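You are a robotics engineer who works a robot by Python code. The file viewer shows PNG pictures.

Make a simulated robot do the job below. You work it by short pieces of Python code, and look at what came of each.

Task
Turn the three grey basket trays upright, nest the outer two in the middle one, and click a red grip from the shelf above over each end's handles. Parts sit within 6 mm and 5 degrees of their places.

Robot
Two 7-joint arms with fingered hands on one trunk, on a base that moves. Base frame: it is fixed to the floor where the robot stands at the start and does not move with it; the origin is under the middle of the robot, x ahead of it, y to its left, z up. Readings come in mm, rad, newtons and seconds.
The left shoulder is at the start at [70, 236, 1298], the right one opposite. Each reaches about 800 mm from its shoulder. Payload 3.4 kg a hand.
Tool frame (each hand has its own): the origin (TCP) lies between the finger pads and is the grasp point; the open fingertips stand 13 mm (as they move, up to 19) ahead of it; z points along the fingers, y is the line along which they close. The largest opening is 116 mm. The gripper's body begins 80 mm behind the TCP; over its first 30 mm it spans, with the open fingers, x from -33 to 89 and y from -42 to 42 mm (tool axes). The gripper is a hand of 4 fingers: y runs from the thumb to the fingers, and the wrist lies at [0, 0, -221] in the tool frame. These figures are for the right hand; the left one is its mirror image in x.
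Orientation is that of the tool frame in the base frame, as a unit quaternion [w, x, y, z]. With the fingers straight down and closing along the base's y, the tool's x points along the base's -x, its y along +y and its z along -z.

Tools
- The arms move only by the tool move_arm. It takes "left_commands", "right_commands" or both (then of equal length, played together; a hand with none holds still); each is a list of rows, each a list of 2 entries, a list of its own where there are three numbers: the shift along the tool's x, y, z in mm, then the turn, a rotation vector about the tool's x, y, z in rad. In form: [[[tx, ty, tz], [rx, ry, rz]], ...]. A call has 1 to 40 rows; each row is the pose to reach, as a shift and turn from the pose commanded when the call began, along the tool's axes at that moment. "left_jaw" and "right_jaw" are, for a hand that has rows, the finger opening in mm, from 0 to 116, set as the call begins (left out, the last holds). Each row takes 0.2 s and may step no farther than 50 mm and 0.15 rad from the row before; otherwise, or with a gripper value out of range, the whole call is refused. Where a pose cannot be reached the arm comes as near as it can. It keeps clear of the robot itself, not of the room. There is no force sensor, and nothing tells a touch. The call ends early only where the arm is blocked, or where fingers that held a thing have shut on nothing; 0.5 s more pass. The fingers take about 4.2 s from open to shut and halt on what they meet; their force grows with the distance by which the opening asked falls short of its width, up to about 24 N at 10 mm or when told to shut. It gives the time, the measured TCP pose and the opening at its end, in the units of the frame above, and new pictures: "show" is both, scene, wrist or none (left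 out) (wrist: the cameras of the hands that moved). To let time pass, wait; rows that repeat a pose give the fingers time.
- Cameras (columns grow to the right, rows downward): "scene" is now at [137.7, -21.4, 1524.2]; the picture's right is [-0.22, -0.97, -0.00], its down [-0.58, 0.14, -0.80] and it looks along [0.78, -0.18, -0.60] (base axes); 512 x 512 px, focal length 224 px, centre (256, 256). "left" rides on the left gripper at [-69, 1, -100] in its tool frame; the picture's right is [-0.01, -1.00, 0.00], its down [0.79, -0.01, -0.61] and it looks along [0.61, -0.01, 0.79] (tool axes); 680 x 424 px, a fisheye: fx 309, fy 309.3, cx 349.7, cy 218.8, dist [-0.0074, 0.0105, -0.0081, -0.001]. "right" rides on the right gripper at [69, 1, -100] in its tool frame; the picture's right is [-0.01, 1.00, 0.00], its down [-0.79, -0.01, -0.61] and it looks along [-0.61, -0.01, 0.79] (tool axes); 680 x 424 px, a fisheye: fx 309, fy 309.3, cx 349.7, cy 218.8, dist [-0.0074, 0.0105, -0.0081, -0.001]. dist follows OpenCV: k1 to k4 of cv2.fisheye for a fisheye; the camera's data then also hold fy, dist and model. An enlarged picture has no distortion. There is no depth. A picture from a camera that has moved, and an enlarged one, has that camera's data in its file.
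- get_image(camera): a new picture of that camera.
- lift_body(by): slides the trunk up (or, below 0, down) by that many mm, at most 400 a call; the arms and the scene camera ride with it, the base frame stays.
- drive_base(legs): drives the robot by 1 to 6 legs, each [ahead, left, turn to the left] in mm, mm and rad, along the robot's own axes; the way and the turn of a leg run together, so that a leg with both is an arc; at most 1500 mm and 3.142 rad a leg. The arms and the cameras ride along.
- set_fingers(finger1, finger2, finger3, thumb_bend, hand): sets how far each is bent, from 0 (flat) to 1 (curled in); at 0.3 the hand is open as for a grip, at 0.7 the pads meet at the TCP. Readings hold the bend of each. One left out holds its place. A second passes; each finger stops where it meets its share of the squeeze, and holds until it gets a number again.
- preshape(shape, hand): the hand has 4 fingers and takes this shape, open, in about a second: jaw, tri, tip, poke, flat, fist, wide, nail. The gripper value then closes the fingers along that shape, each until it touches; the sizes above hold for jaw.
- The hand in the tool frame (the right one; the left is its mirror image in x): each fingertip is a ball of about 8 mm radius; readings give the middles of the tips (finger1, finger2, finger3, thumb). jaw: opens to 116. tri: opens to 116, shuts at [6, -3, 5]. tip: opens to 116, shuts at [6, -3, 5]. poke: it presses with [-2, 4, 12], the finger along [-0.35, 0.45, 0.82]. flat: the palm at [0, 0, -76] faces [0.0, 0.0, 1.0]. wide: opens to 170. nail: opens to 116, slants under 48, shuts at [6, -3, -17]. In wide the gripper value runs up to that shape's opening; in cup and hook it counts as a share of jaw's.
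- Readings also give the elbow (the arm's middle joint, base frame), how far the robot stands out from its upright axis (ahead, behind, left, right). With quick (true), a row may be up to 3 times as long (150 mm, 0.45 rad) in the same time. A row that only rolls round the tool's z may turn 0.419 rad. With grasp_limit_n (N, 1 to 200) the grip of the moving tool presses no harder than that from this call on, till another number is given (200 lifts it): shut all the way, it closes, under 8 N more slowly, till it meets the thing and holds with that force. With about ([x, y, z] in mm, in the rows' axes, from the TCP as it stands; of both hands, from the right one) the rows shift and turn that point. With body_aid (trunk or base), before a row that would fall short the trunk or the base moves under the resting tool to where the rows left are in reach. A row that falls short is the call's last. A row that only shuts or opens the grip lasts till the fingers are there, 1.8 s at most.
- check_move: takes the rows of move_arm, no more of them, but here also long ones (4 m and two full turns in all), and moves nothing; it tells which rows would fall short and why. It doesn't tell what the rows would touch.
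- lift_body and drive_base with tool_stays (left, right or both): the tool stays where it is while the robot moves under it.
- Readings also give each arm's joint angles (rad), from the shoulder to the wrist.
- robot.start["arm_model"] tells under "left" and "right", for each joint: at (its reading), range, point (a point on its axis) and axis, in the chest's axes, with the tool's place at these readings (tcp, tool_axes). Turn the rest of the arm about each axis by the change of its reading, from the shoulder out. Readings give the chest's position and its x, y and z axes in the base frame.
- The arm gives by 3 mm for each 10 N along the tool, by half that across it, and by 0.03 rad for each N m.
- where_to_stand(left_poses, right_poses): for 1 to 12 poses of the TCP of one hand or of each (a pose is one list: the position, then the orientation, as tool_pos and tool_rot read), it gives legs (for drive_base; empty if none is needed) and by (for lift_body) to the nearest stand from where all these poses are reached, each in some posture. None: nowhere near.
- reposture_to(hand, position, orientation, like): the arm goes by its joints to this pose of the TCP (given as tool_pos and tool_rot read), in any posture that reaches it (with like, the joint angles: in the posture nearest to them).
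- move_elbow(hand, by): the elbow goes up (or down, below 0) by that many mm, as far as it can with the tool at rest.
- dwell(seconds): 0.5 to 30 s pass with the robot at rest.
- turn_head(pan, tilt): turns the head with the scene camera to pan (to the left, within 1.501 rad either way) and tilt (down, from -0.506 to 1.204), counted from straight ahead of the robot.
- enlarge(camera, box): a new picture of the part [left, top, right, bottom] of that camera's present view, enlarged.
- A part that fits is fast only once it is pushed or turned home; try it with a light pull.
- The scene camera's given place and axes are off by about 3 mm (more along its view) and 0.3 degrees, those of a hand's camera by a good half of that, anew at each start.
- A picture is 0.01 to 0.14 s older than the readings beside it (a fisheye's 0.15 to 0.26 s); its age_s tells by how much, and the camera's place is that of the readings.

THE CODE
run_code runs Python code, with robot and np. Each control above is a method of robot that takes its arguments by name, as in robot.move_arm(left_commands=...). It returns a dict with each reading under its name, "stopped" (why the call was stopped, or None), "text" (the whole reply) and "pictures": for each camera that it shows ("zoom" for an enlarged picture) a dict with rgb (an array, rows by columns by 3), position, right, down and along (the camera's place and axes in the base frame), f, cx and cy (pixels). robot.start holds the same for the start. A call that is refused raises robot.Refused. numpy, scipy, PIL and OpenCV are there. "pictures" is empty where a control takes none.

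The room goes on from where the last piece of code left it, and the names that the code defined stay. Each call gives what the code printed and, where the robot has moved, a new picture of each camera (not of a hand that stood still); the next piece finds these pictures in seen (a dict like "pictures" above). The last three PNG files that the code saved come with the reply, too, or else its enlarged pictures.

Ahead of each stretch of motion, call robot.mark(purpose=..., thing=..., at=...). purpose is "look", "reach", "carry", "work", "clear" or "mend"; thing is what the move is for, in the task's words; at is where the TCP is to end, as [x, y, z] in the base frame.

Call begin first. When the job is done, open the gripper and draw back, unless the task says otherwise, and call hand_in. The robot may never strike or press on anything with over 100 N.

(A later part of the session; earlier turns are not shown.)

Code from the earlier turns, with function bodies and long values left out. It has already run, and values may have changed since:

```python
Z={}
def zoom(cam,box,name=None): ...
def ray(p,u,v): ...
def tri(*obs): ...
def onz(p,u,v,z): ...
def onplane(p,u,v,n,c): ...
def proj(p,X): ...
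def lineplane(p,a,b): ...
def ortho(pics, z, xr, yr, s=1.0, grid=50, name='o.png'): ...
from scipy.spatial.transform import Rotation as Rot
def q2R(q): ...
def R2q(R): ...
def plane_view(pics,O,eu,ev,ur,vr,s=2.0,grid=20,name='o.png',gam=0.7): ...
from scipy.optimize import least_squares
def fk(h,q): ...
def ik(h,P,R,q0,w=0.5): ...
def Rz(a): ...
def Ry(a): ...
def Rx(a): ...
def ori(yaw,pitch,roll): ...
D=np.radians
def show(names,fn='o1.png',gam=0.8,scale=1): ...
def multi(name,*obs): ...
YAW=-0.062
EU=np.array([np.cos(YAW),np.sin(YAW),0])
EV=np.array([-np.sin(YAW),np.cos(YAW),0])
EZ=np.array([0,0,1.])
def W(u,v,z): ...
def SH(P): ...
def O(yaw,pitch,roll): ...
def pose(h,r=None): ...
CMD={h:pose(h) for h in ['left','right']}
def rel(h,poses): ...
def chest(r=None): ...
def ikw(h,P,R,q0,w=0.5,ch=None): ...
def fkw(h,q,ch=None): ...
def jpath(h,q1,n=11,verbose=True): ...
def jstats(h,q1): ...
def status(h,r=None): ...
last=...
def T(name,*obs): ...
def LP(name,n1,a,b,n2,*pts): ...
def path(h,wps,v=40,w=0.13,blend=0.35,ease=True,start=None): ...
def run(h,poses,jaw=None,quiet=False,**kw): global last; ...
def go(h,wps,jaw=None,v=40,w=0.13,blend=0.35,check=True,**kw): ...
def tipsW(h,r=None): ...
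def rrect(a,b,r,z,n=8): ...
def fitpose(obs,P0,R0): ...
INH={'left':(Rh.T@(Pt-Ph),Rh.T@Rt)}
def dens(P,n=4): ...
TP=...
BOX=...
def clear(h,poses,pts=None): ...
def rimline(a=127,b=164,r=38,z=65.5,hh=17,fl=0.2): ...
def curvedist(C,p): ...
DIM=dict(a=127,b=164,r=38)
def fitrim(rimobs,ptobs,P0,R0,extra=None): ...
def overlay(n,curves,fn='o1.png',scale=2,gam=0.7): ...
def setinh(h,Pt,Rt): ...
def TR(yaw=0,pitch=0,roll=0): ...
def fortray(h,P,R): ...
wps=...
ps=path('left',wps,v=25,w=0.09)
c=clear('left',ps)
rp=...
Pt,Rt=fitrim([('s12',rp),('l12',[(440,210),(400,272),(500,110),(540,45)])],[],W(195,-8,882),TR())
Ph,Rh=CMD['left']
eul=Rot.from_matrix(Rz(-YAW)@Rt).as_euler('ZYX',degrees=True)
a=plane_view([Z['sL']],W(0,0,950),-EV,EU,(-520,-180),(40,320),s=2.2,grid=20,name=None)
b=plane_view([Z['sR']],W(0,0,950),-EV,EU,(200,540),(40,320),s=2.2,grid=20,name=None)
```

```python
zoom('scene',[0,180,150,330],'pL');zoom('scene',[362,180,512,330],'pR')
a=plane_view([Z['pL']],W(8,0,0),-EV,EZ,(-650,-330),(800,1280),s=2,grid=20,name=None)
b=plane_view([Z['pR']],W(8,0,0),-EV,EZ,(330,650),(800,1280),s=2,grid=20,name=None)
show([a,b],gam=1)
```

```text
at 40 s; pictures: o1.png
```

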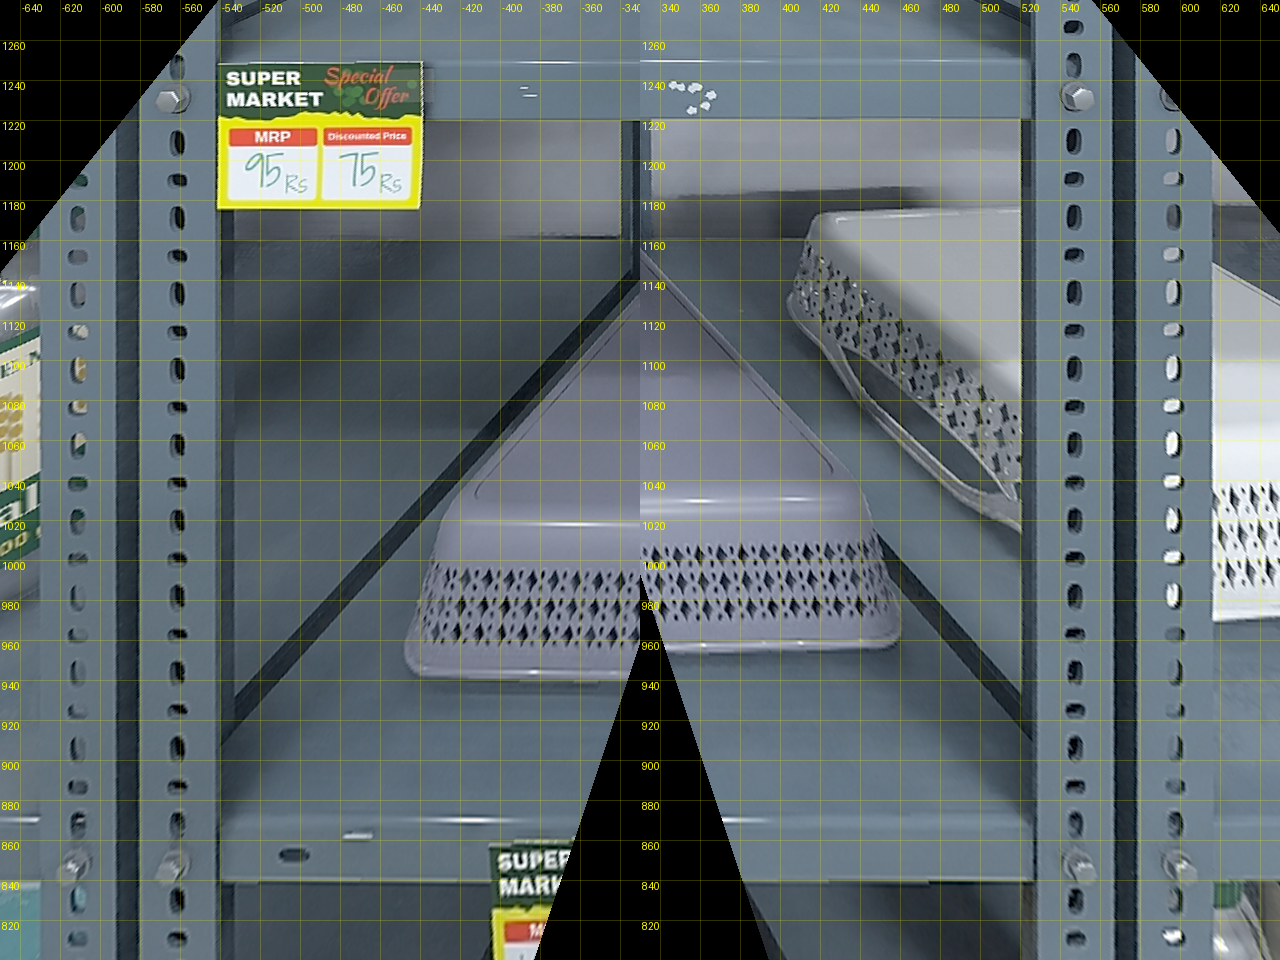

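```python
BOX.update({'postL':((5,14),(542,630),(0,2000)),'postL2':((5,50),(578,596),(0,2000)),'postR':((5,14),(-616,-527),(0,2000)),'postR2':((5,50),(-580,-564),(0,2000)),'upper':((8,385),(-2000,2000),(1218,1249)),'tagUL':((2,10),(438,542),(1174,1250)),'trayM':((70,328),(-179,163),(866,951))})
Ph,Rh=CMD['left']
wps=[(Ph+W(-14,0,75)-W(0,0,0),Rh),(W(-35,250,975),O(-5,18,180)),(W(-10,357,938),O(-0.9,6,180)),(W(30,357,931.5),O(-0.9,3,180))]
t=robot.check_move(left_commands=rel('left',path('left',wps)+[(W(75,357,928),O(-0.9,3,180)),(W(100,350,1060),O(0,-10,180)),(W(80,345,1130),O(0,8,180)),(W(-120,300,1100),O(0,20,180)),(W(-170,150,950),O(0,45,180)),(W(-170,100,950),O(0,45,90)),(W(-170,50,980),O(0,45,0)),(W(70,0,950),O(0,45,0))]))['text'];print(t[:400])
if 'every row' in t:
    robot.mark(purpose='clear',thing='middle basket tray',at=[float(x) for x in wps[0][0]])
    run('left',[CMD['left']],jaw=30)
    robot.mark(purpose='reach',thing='left basket tray',at=[float(x) for x in W(75,357,928)])
    go('left',wps,jaw=90,v=40)
```

```text
left hand would fall short: row 18, 19 (row 18: joint 4 at its end (1 is at the shoulder); short by 16.0 mm and 0.017 rad; another posture of the arm reaches the last pose; with body_aid the robot looks for a place from which the rows are in reach)
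left fingertips at the last pose, as now bent (base frame): [[582.0, -295.0, 953.0], [584.0, -257.0, 953.0], [583.0, -257.0, 939.0], [580.0, -295.0, 93
at 40 s; pictures: scene
```

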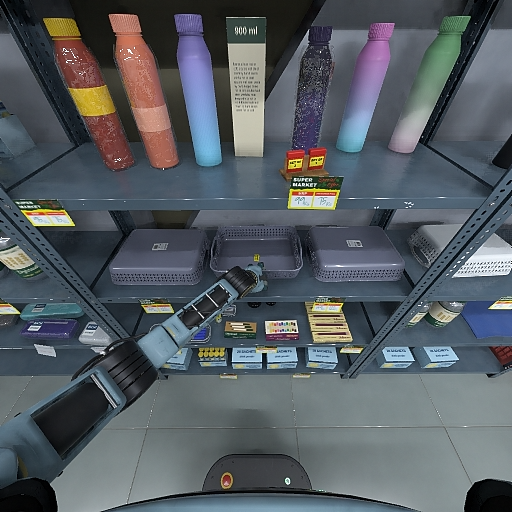

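```python
robot.mark(purpose='clear',thing='middle basket tray',at=[float(x) for x in wps[0][0]])
run('left',[CMD['left']],jaw=30)
robot.mark(purpose='reach',thing='left basket tray',at=[float(x) for x in W(75,357,928)])
go('left',wps,jaw=90,v=36)
zoom('left',[220,10,440,230],'l14');print(SH(Z['l14']['position']));print(SH(tipsW('left')))
plane_view([Z['l14']],W(62,357,0),-(EV+0.016*EU),EZ,(-110,60),(860,960),s=6,grid=10,name='o1.png')
```

```text
left t 41.3 stopped None SH [ 71.4 -16.9 899.7] err [-0.5 -0.7  0.2] roterr [-0.  -0.  -0.3] w 29.9
  q [0.684, 0.079, -0.899, 1.072, 0.236, -0.74, -2.227] elbow [-317.  232. 1096.] chest [-54.2, -238.7, 1297.5] bend [0.6, 0.6, 0.6, 0.6]
  tips [[-18.7, 23.0, 5.0], [19.8, 22.5, 4.8], [19.2, -21.8, 3.7], [-18.8, -23.4, 4.3]]
left t 45.2 stopped None SH [ 31.4 358.7 931. ] err [ 1.4  1.7 -0.5] roterr [-0.  -0.   0.1] w 90.3
  q [0.035, 0.066, 0.339, 1.332, -1.189, 0.38, -1.946] elbow [-465.  262. 1026.] chest [-54.1, -236.8, 1298.5] bend [0.39, 0.39, 0.39, 0.39]
  tips [[-18.9, 51.9, 2.9], [19.2, 53.0, 5.2], [18.9, -53.1, 4.3], [-18.9, -53.2, 4.5]]
[-69.2 428.7 935.5]
[[ 31.9 377.6 879. ]
 [ 33.6 339.5 877.8]
 [ 38.2 339.7 983.8]
 [ 39.  377.5 983.9]]
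at 45 s; pictures: scene, left, o1.png
```

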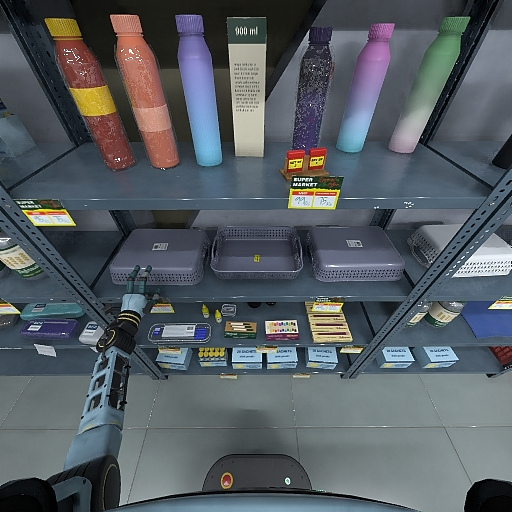

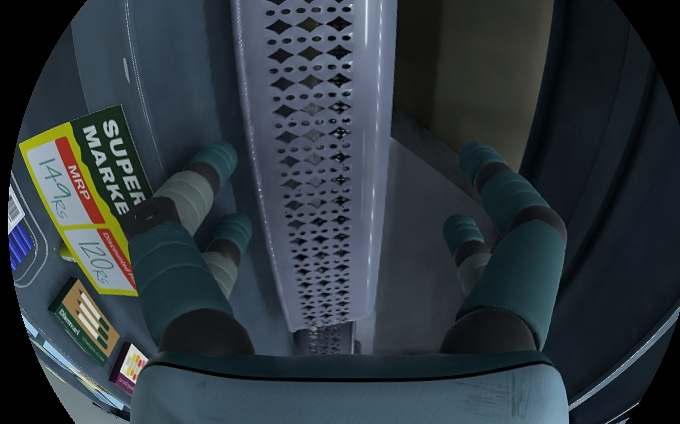

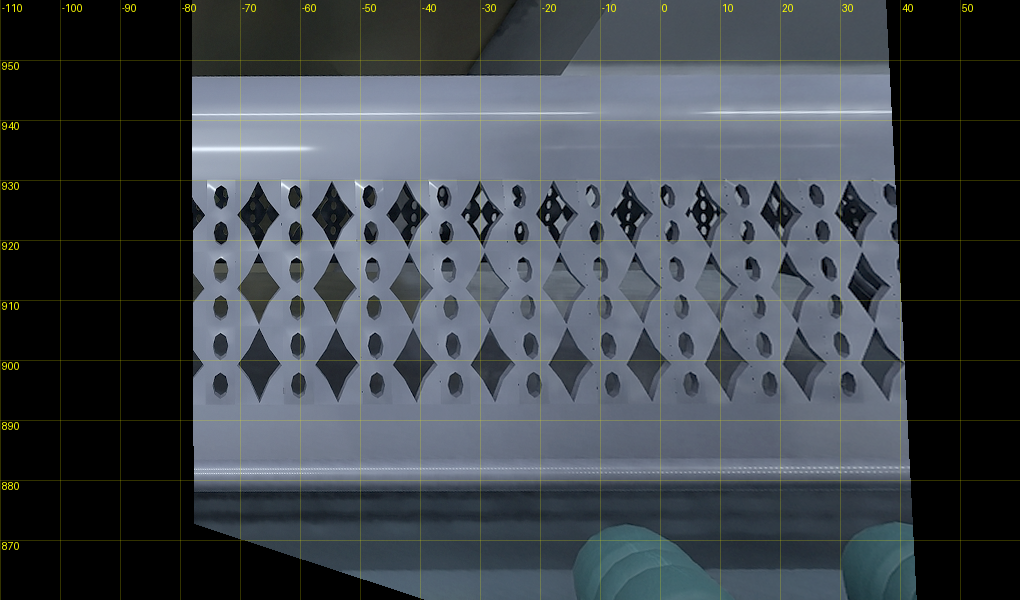

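```python
if go('left',[(W(40,357,927),O(-0.9,3,180)),(W(73,356.5,927),O(-0.9,3,180))],v=8):
    print(SH(tipsW('left')))
    zoom('left',[190,10,430,250],'l15');print(SH(Z['l15']['position']))
    plane_view([Z['l15']],W(62,357,0),-(EV+0.016*EU),EZ,(-110,60),(860,960),s=6,grid=10,name='o1.png')
```

```text
left t 46.9 stopped None SH [ 71.7 356.5 928.2] err [-1.3  0.   1.2] roterr [ 0.1  0.7 -0. ] w 91.0
  q [0.204, 0.07, 0.344, 1.133, -1.18, 0.391, -2.019] elbow [-423.  264. 1037.] chest [-54.5, -238.2, 1298.1] bend [0.39, 0.39, 0.39, 0.39]
  tips [[-18.8, 52.9, 5.3], [19.2, 53.0, 5.2], [18.9, -53.1, 4.3], [-18.9, -53.2, 4.5]]
[[ 74.  375.4 875.1]
 [ 73.2 337.4 874.9]
 [ 79.1 337.4 980.9]
 [ 79.9 375.2 981. ]]
[-26.4 426.5 935.3]
at 47 s; pictures: scene, left, o1.png
```

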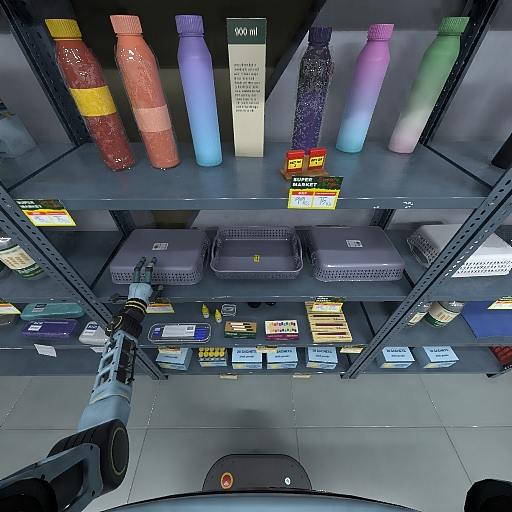

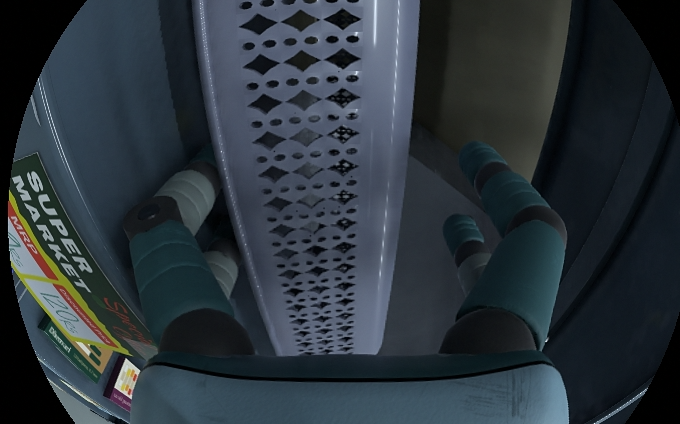

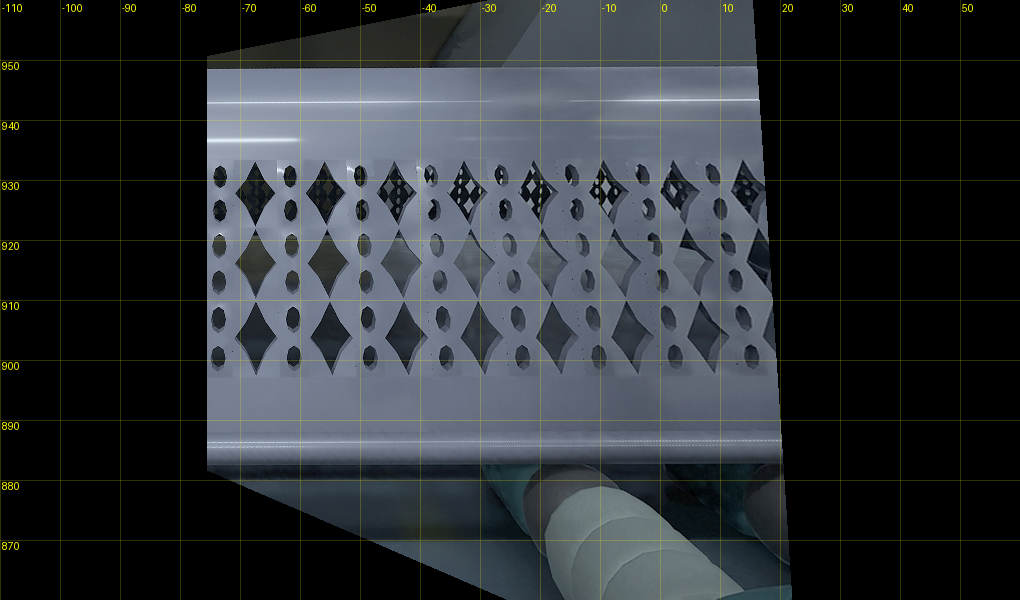

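```python
run('left',path('left',[(W(80,356.5,928),O(-0.9,3,180))],v=4),quiet=True)
robot.mark(purpose='work',thing='left basket tray',at=[float(x) for x in W(130,354,1052)])
go('left',[(W(85,356,950),O(-0.9,2,180)),(W(100,355,1000),O(-0.9,-1,180)),(W(130,354,1052),O(-0.9,-5,180))],jaw=45,v=14,blend=0.5)
zoom('scene',[70,190,220,340],'s16');show(['s16'],gam=0.7,scale=2);print(SH(tipsW('left')))
```

```text
left t 51.4 stopped None SH [ 130.3  355.  1052.1] err [0.3 1.  0.1] roterr [-0.   0.3  0.2] w 44.8
  q [0.332, 0.182, 0.178, 1.243, -1.237, 0.237, -1.78] elbow [-389.  289. 1054.] chest [-52.9, -239.0, 1296.5] bend [0.55, 0.54, 0.55, 0.55]
  tips [[-19.0, 29.6, 3.8], [19.2, 31.6, 5.5], [19.8, -30.3, 5.9], [-19.2, -31.4, 5.0]]
[[ 136.7  373.8 1022.9]
 [ 138.1  335.6 1021.1]
 [ 133.4  335.1 1082.8]
 [ 132.9  374.2 1083.8]]
at 51 s; pictures: scene, left, o1.png
```

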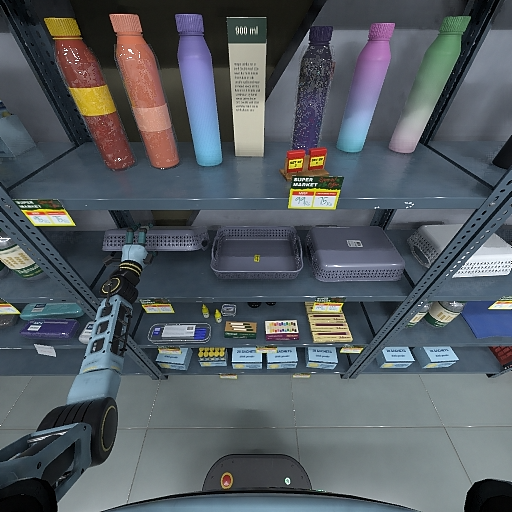

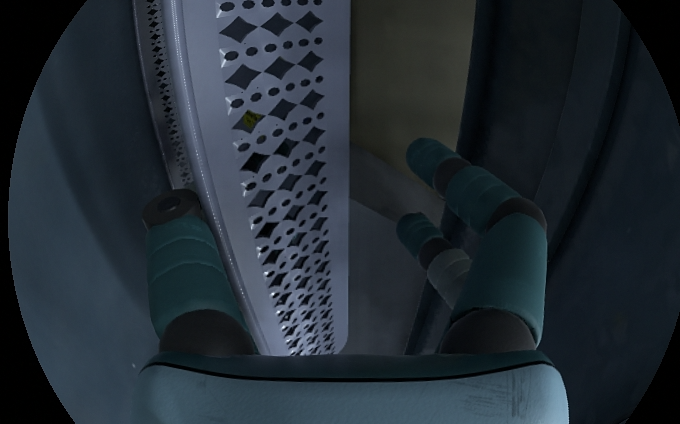

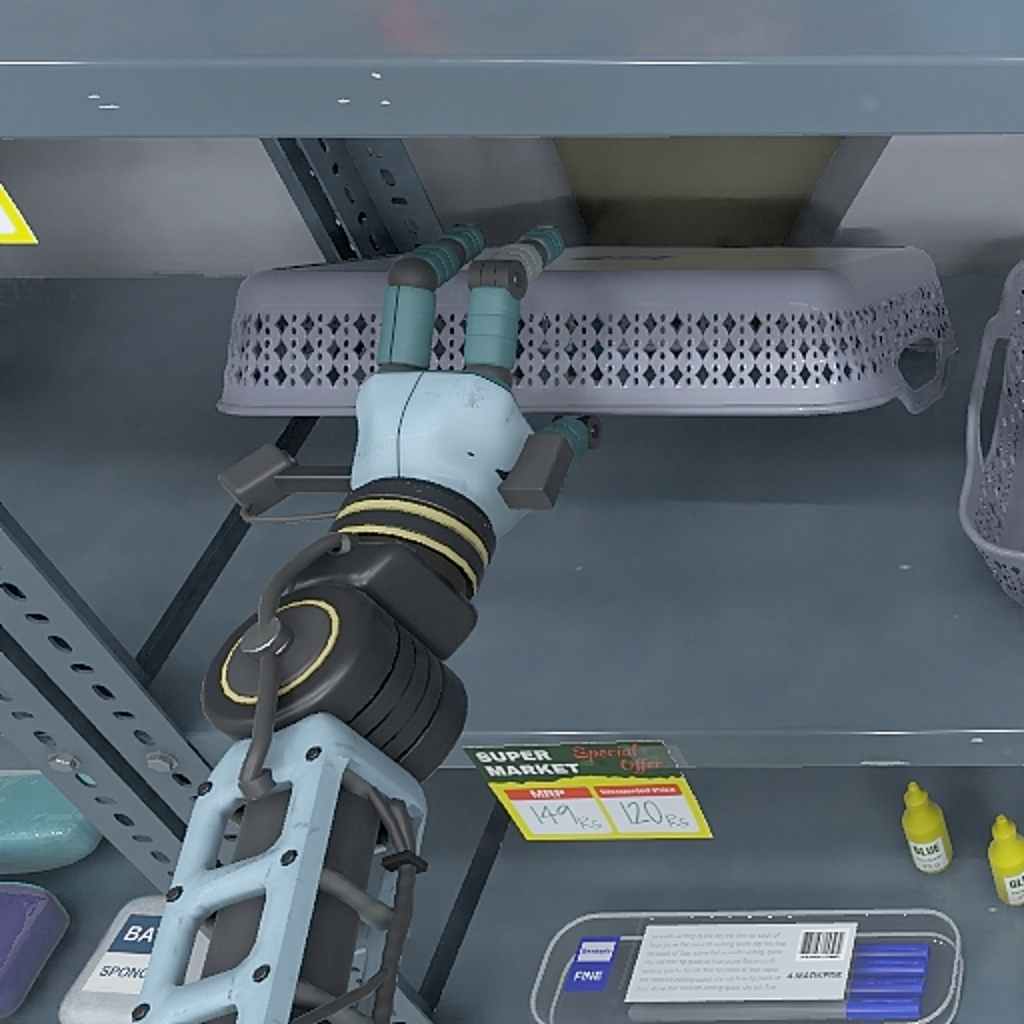

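```python
Z['l16']=seen['left']
Ph,Rh=pose('left')
for X in LP('rim','s16',(130,205),(400,205),'l16',(176,20),(184,100),(200,180)): print(Rh.T@(W(*X)-Ph))
# wall seen from the hand camera: use the hole pitch of 12.6 mm
zoom('left',[160,5,370,215],'l16z');show(['l16z'],gam=0.6)
def rowpos(n,h,pts,pitch=12.6,r=None):
    # equally spaced holes along tool x -> (y,z) of that row in the tool frame
    Ph,Rh=pose(h,r);o=Rh.T@(Z[n]['position']-Ph);d=np.array([Rh.T@ray(Z[n],*p)[1] for p in pts]);rho=np.hypot(d[:,1],d[:,2]);k=np.polyfit(np.arange(len(pts)),d[:,0]/rho,1)[0]
    L=abs(pitch/k);return o[1:]+L*(d[:,1:]/rho[:,None]).mean(0)
print(rowpos('l16','left',[(239,28),(242,76),(248,120),(255,161),(262,197),(268,229)]),rowpos('l16','left',[(311,23),(312,63),(313,101),(315,136),(317,168),(319,198)]))
```

```text
rim [  91.6  426.  1014.7] [  93.4  408.1 1012.9] [  94.8  386.6 1011.4]
[-70.7  34.  -42.5]
[-52.7  35.9 -40.6]
[-31.2  37.5 -39. ]
[ 26.9 -24.1] [11.3 -4.2]
at 51 s; pictures: o1.png
```

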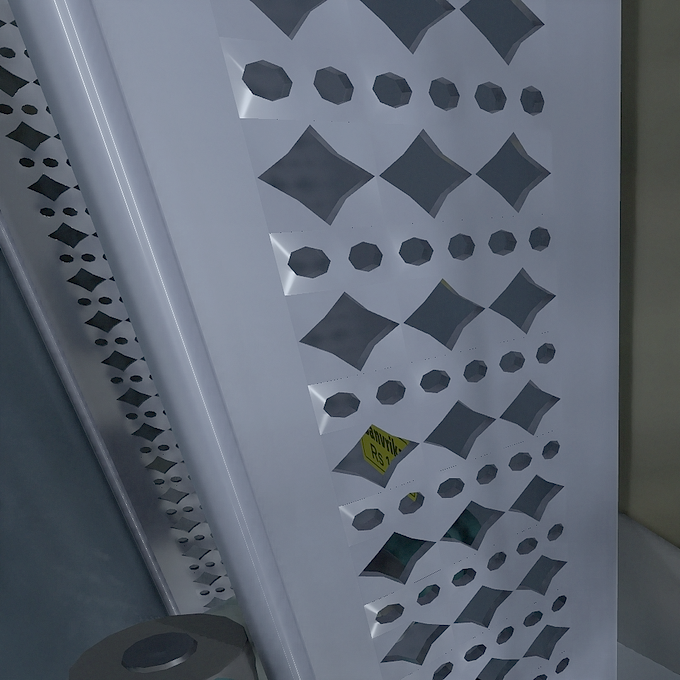

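```python
go('left',[(W(143,353,1078),O(-0.9,-5,180))],jaw=0,v=3.2)
Z['l17']=robot.get_image(camera='left')['pictures']['left']
```

```text
left t 54.7 stopped None SH [ 141.6  352.4 1079.7] err [-1.4 -0.6  1.7] roterr [ 0.2 -0.1  0.2] w 4.6
  q [0.372, 0.272, 0.059, 1.257, -1.269, 0.148, -1.632] elbow [-381.  309. 1064.] chest [-54.3, -237.7, 1297.6] bend [0.64, 0.64, 0.77, 0.7]
  tips [[-19.7, 18.1, 1.7], [18.8, 18.1, 1.9], [19.1, 5.2, -2.6], [-19.7, 3.8, 1.0]]
at 55 s; pictures: scene, left
```

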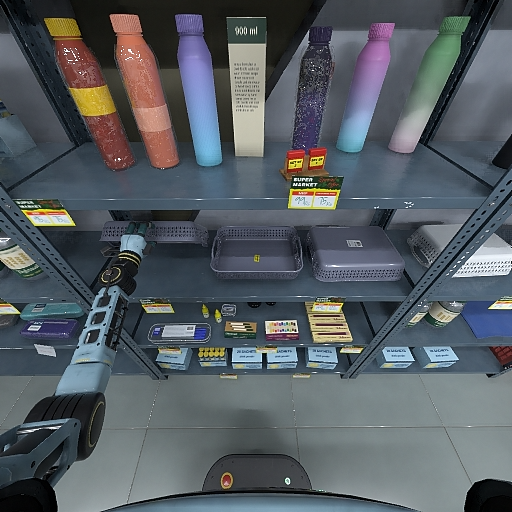

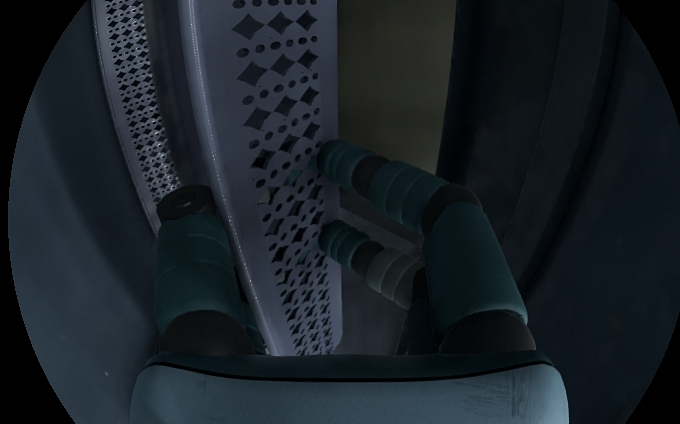

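```python
robot.mark(purpose='carry',thing='left basket tray',at=[float(x) for x in W(78,-3,945)])
go('left',[(W(125,349,1118),O(-0.5,1,180)),(W(95,346,1136),O(0,4,180))],v=6)
zoom('scene',[70,180,230,340],'s18');show(['s18'],gam=0.7,scale=2)
```

```text
left t 58.3 stopped None SH [  95.5  347.2 1135.7] err [ 0.5  1.2 -0.3] roterr [-0.   0.1 -0.1] w 4.0
  q [0.553, 1.072, -0.756, 1.728, -0.414, -0.482, -1.562] elbow [-407.  466. 1181.] chest [-53.2, -236.1, 1299.1] bend [0.65, 0.65, 0.76, 0.7]
  tips [[-18.4, 17.0, 2.0], [18.3, 17.3, 1.9], [18.0, 4.7, -0.9], [-19.7, 3.8, 1.0]]
at 58 s; pictures: scene, left, o1.png
```

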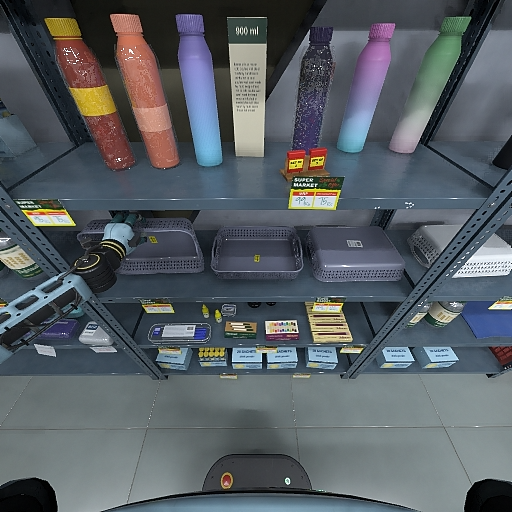

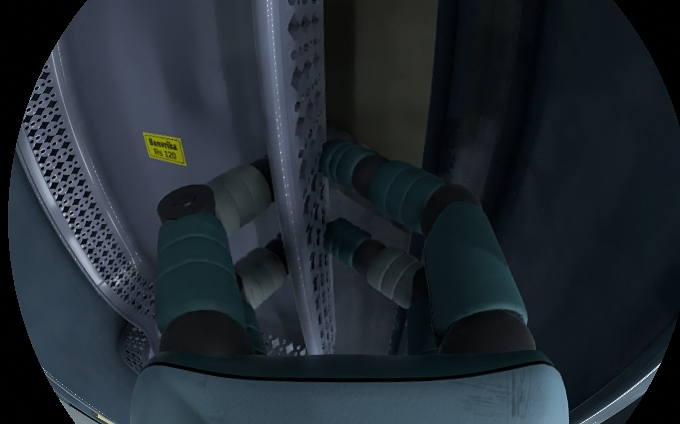

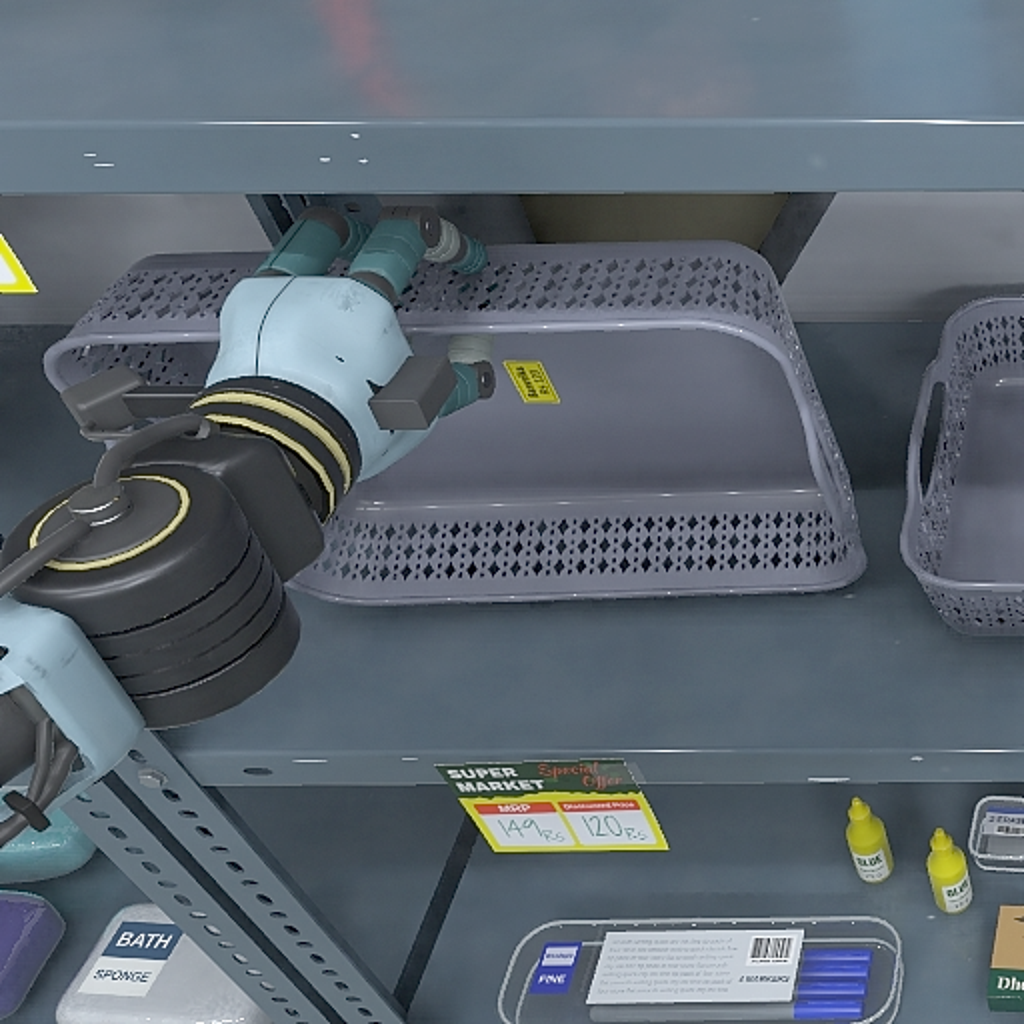

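```python
Z['l18']=seen['left']
rp=np.array([(50,360),(100,338),(200,335),(450,329),(660,323),(740,332),(790,372),(822,450),(858,555),(845,581),(780,591),(600,596),(400,601),(320,597)])/2
Pt,Rt=fitrim([('s18',rp),('l18',[(268,30),(274,130),(290,220),(315,320),(22,150),(60,240),(100,300)])],[],W(150,346,1010),TR(0,78,180))
setinh('left',Pt,Rt);Ph,Rh=CMD['left']
print('tips in tray',(tipsW('left')-Pt)@Rt);print((Rt.T@Rh).round(2).tolist());X=SH(Pt+TP@Rt.T);print(X.min(0),X.max(0))
overlay('s18',[Pt+rimline(**DIM)@Rt.T])
```

```text
tray [ 143.9  343.8 1017.6] yaw,pitch,roll [  0.1  75.9 178.4] res [-3.  -1.1 -0.8 -1.  -0.7 -0.7 -1.2  2.4 -4.2 -1.5  0.6  0.5  0.   1.7  0.3 -1.9  0.6  5.3 -4.1 -0.2  1. ]
tips in tray [[-109.5  -22.5   20.9]
 [-109.3   14.2   22.2]
 [-122.2   13.9   21. ]
 [-122.4  -23.7   17.7]]
[[-0.0, 0.95, 0.31], [1.0, -0.01, 0.03], [0.03, 0.31, -0.95]]
[ 44.2 171.4 876.3] [ 171.7  511.3 1126.3]
at 58 s; pictures: o1.png
```

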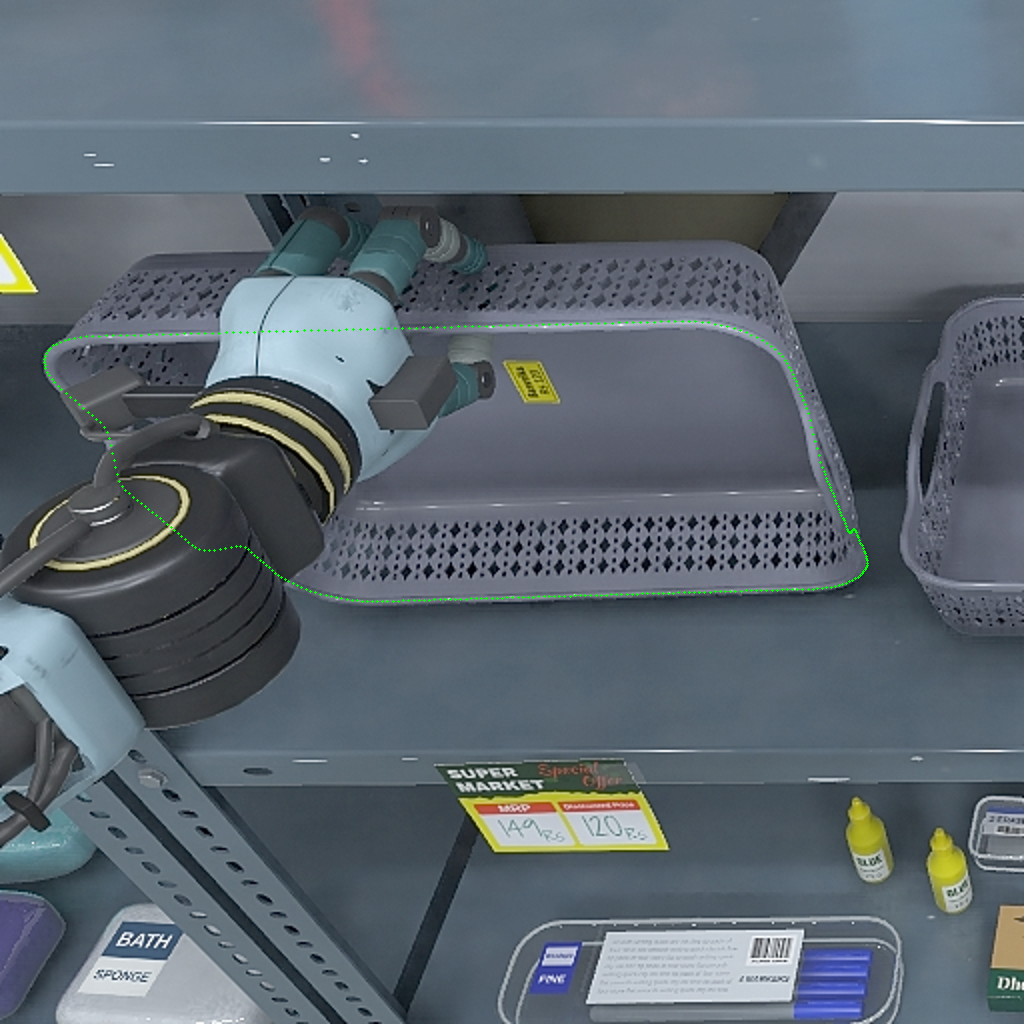

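```python
BOX['chest']=((-700,-420),(-170,170),(1120,1450));BOX.pop('trayL',None)
def hinge(h,dth):
    p,R=INH[h];c=np.array(last[h+'_fingertips']).mean(0);return c+(p+TP@R.T-c)@Rx(D(dth)).T
print(INH['left'][0],hinge('left',30).mean(0))
wps=[(W(-100,335,1140),O(0,4,180)),(W(-140,240,1000),O(0,26,180)),(W(-180,140,955),O(0,42,150)),(W(-220,80,965),O(0,45,90)),(W(-220,40,1000),O(0,45,30)),(W(-150,5,1015),O(0,43,0))]
ps=path('left',wps,v=28,w=0.125);print(len(ps));c1=clear('left',ps[:22]);c2=clear('left',ps[14:],hinge('left',30));c3=clear('left',ps[10:30],hinge('left',15));print(c1,c2,c3,sep='\n')
t=robot.check_move(left_commands=rel('left',ps[::-2][::-1]))['text'];print(t[:300])
```

```text
[  2.2 114.7  57. ] [ 3.1 94.6 81.9]
40
{'shelf': 11, 'upper': 90, 'tagU': 210, 'tagL': 14, 'tagR': 149, 'postL': 33, 'postR': 387, 'chest': 223, 'trayR': 190, 'postL2': 68, 'postR2': 421, 'tagUL': 48, 'trayM': 12}
{'shelf': 41, 'upper': 114, 'tagU': 129, 'tagL': 99, 'tagR': 89, 'postL': 251, 'postR': 336, 'chest': 189, 'trayR': 66, 'postL2': 284, 'postR2': 373, 'tagUL': 276, 'trayM': 41}
{'shelf': 53, 'upper': 108, 'tagU': 119, 'tagL': 52, 'tagR': 111, 'postL': 138, 'postR': 358, 'chest': 195, 'trayR': 119, 'postL2': 170, 'postR2': 391, 'tagUL': 182, 'trayM': 83}
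every row is in reach
left fingertips at the last pose, as now bent (base frame): [[380.0, -277.0, 1026.0], [383.0, -239.0, 1026.0], [372.0, -239.0, 1019.0], [371.0, -277.0, 1017.0]]
at 58 s; pictures: scene
```

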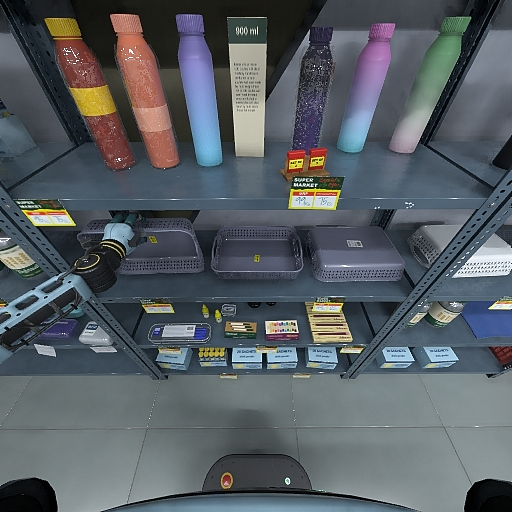

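```python
zoom('scene',[200,210,315,325],'sM')
run('left',ps)
zoom('scene',[165,195,345,375],'s19');show(['s19'],gam=0.7,scale=2);show(['sM'],'o2.png',gam=0.7,scale=2)
```

```text
left t 68.0 stopped None SH [-150.4    7.1 1013.9] err [-0.4  2.1 -1.1] roterr [-0.2  0.1 -0.1] w 3.6
  q [-0.105, -0.086, -0.812, 2.157, -0.667, -1.477, 0.597] elbow [-513.  190. 1023.] chest [-53.1, -239.1, 1296.5] bend [0.64, 0.64, 0.77, 0.7]
  tips [[-19.5, 17.4, 2.1], [18.3, 17.3, 1.9], [18.9, 5.6, -1.0], [-19.7, 3.8, 1.0]]
at 68 s; pictures: scene, left, o1.png, o2.png
```

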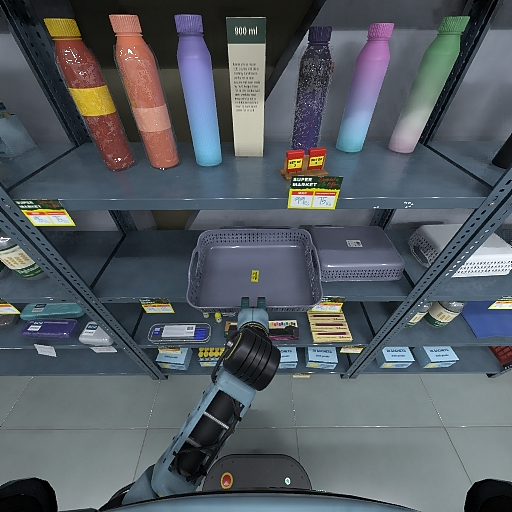

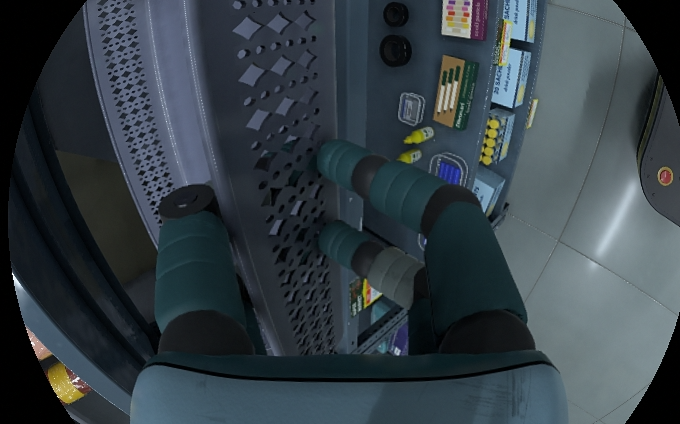

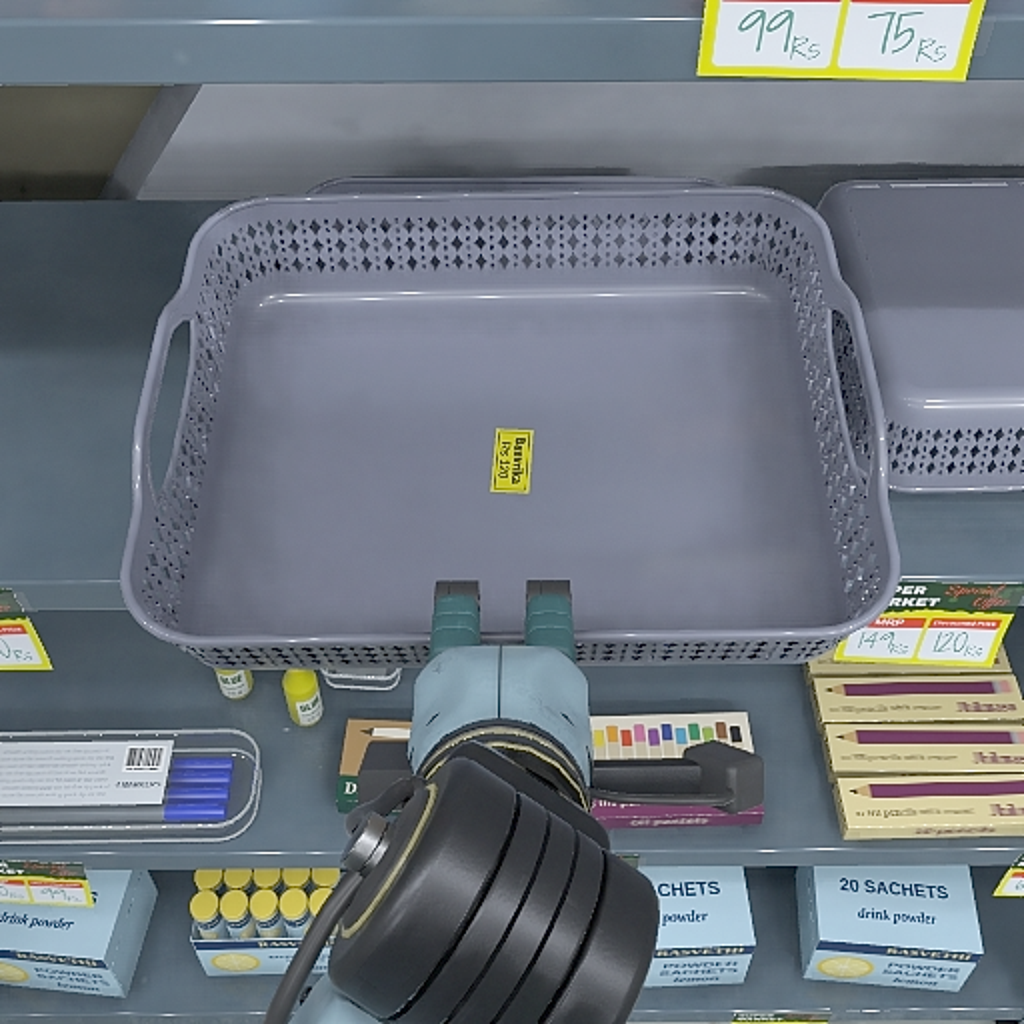

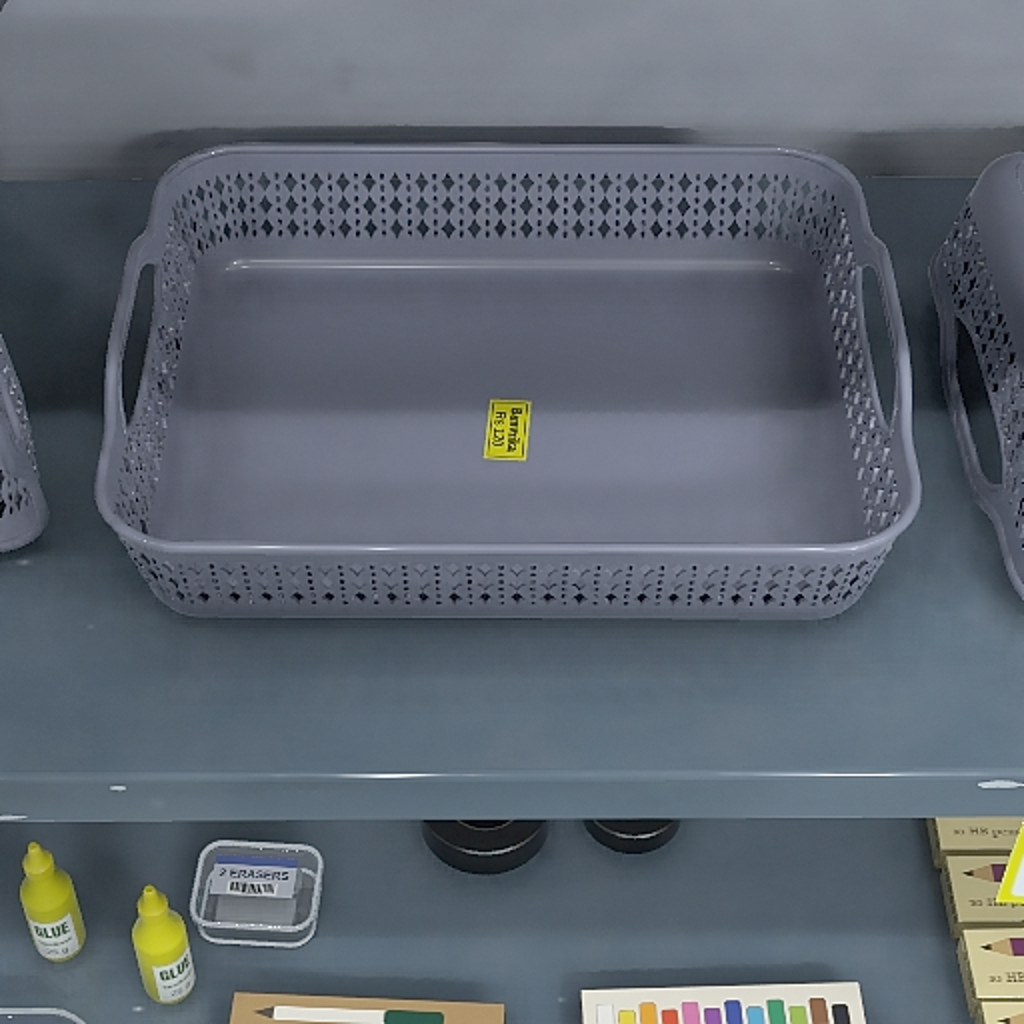

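```python
Z['l19']=seen['left']
rpM=np.array([(260,147),(500,148),(750,149),(200,154),(166,180),(152,222),(120,305),(110,375),(106,450),(104,510),(130,535),(200,548),(500,551),(780,551),(880,540),(912,510),(910,450),(905,380),(895,310),(864,215),(848,176),(815,155)])/2
def fdim(x):
    M=rimline(a=x[0],b=x[1],r=x[2],fl=x[3]);C=proj(Z['sM'],W(x[4],x[5],866)+M@TR(x[6]).T);return np.array([curvedist(C,p)*0.85 for p in rpM])
s=least_squares(fdim,[127,164,38,0.2,199,-8,0]);print(s.x.round(2).tolist(),s.fun)
DIM=dict(a=s.x[0],b=s.x[1],r=s.x[2],fl=s.x[3]);PM=W(s.x[4],s.x[5],866);yawM=s.x[6]
rp=np.array([(300,198),(500,194),(720,190),(230,207),(196,243),(187,280),(150,370),(139,450),(131,540),(130,603),(165,635),(250,640),(400,638),(650,635),(800,631),(865,617),(893,580),(888,525),(880,430),(868,365),(833,260),(815,217),(780,196)])/2
Pt,Rt=fitrim([('s19',rp),('l19',[(191,20),(200,110),(214,175),(255,310)])],[],W(-30,0,1000),TR())
setinh('left',Pt,Rt);Ph,Rh=CMD['left']
print('tips in tray',(tipsW('left')-Pt)@Rt);print((Rt.T@Rh).round(2).tolist())
```

```text
[127.0, 162.79, 37.53, 0.07, 196.39, -8.72, -0.63] [-0.1 -0.2 -0.2  0.3 -0.6 -0.2  0.2  0.5 -0.3  0.3 -0.1 -0.2  0.5 -0.  -0.4 -0.1  0.3  0.1 -0.6  0.2  0.2  0.5]
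tray [ -22.3   -2.1 1014.4] yaw,pitch,roll [ 0.  -6.5 -0.9] res [-0.3  0.2  0.5  0.4 -1.1 -1.  -0.1 -0.5 -0.5  0.7  1.   0.5  0.4  0.4 -0.7 -0.9 -0.4 -0.5 -0.5 -0.7  0.7  0.4  0.1  2.5 -0.8 -1.1 -2. ]
tips in tray [[-112.8  -10.6   23.6]
 [-112.9   27.2   24.1]
 [-123.7   27.9   18.8]
 [-123.9  -10.7   15.6]]
[[0.0, 0.76, 0.65], [1.0, -0.01, 0.01], [0.02, 0.65, -0.76]]
at 68 s; pictures: none, as the robot has not moved
```

```python
wps=[fortray('left',W(150,-8.7,978),TR(yawM,3,0)),fortray('left',W(186,-8.7,942),TR(yawM,10,0))]
ps=path('left',wps,v=25,w=0.08);print(clear('left',ps))
go('left',wps,v=25,w=0.08)
zoom('scene',[195,195,320,320],'s20');show(['s20'],gam=0.7,scale=2)
```

```text
{'shelf': 59, 'upper': 116, 'tagU': 115, 'tagL': 201, 'tagR': 137, 'postL': 373, 'postR': 353, 'chest': 280, 'trayR': 36, 'postL2': 409, 'postR2': 388, 'tagUL': 280, 'trayM': 0}
left t 70.8 stopped None SH [ 62.8   0.2 980.1] err [-1.   0.6  1.2] roterr [0.  0.1 0.2] w 4.1
  q [0.756, -0.211, -0.531, 1.073, -0.073, -1.379, 0.569] elbow [-303.  162. 1122.] chest [-53.5, -239.4, 1299.0] bend [0.64, 0.64, 0.77, 0.7]
  tips [[-19.5, 17.4, 2.1], [18.3, 17.3, 1.9], [18.9, 5.6, -1.0], [-19.7, 3.8, 1.0]]
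at 71 s; pictures: scene, left, o1.png
```

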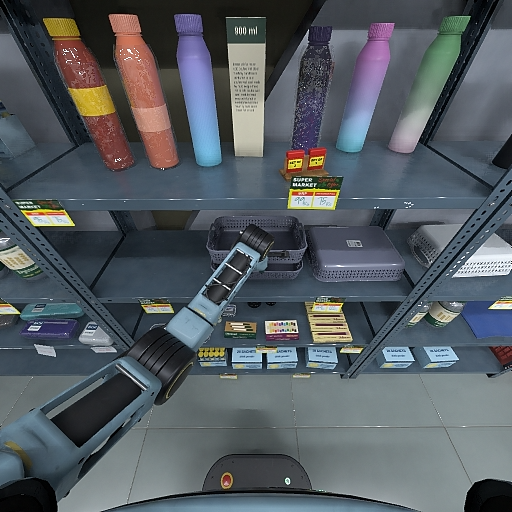

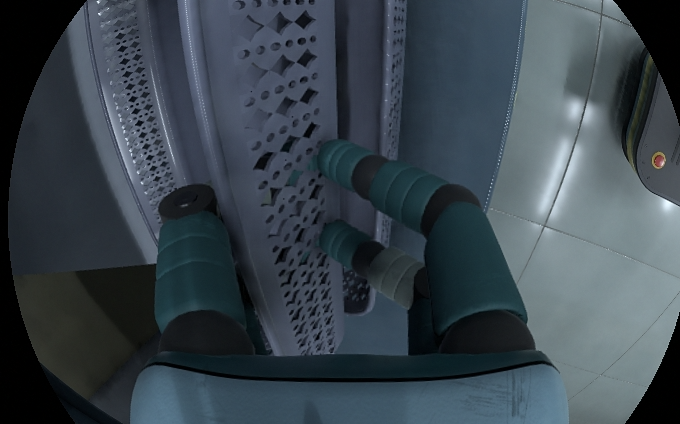

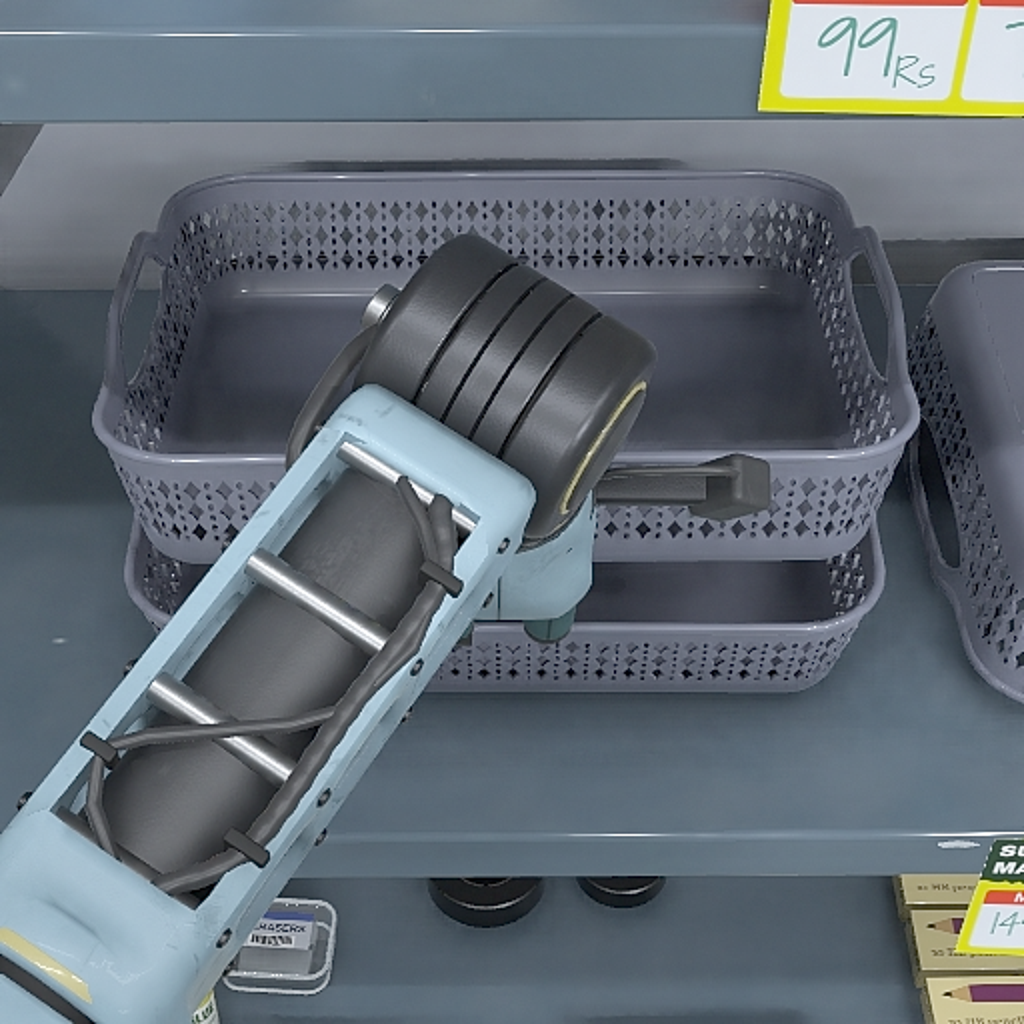

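```python
Z['l20']=seen['left']
rp=np.array([(260,174),(500,174),(750,173),(205,180),(167,207),(126,280),(113,335),(102,400),(103,434),(140,455),(220,459),(680,456),(800,456),(875,447),(912,415),(900,330),(887,275),(848,207),(815,181)])/2
Pt,Rt=fitrim([('s20',rp),('l20',[(191,20),(200,110),(214,175),(255,310)])],[],W(186,-8,942),TR(0,10))
rp=np.array([(129,575),(143,603),(600,625),(780,626),(850,613),(879,580),(875,535)])/2
def flat(z):
    return lambda P,R:[5*(P[2]-z),500*R[2,0],500*R[2,1]]
Pm,Rm=fitrim([('s20',rp)],[],PM,TR(yawM),flat(866))
for uv in [(388,30),(386,120),(380,240)]: print(SH(onz(Z['l20'],*uv,931.5)))
print(SH(tipsW('left')))
```

```text
tray [185.9  -9.4 942.3] yaw,pitch,roll [-0.7  9.8 -0.4] res [-0.  -0.4 -0.3  0.6  0.3 -1.6  0.4 -0.7  0.6  1.   0.8 -0.2 -0.1 -1.3 -0.9  1.  -0.8  0.5  0.2  2.8 -0.7 -1.2 -2.5]
tray [198.2  -8.4 866. ] yaw,pitch,roll [-0.3  0.  -0. ] res [ 0.2  0.  -0.2  0.5 -0.4  0.1  0.4  0.  -0.  -0. ]
[ 71.6 -62.6 931.5]
[ 71.  -18.4 931.5]
[ 70.1  59.  931.5]
[[ 78.7 -19.6 986.8]
 [ 78.9  18.2 987.5]
 [ 67.3  19.  984.1]
 [ 66.4 -19.6 980.9]]
at 71 s; pictures: none, as the robot has not moved
```

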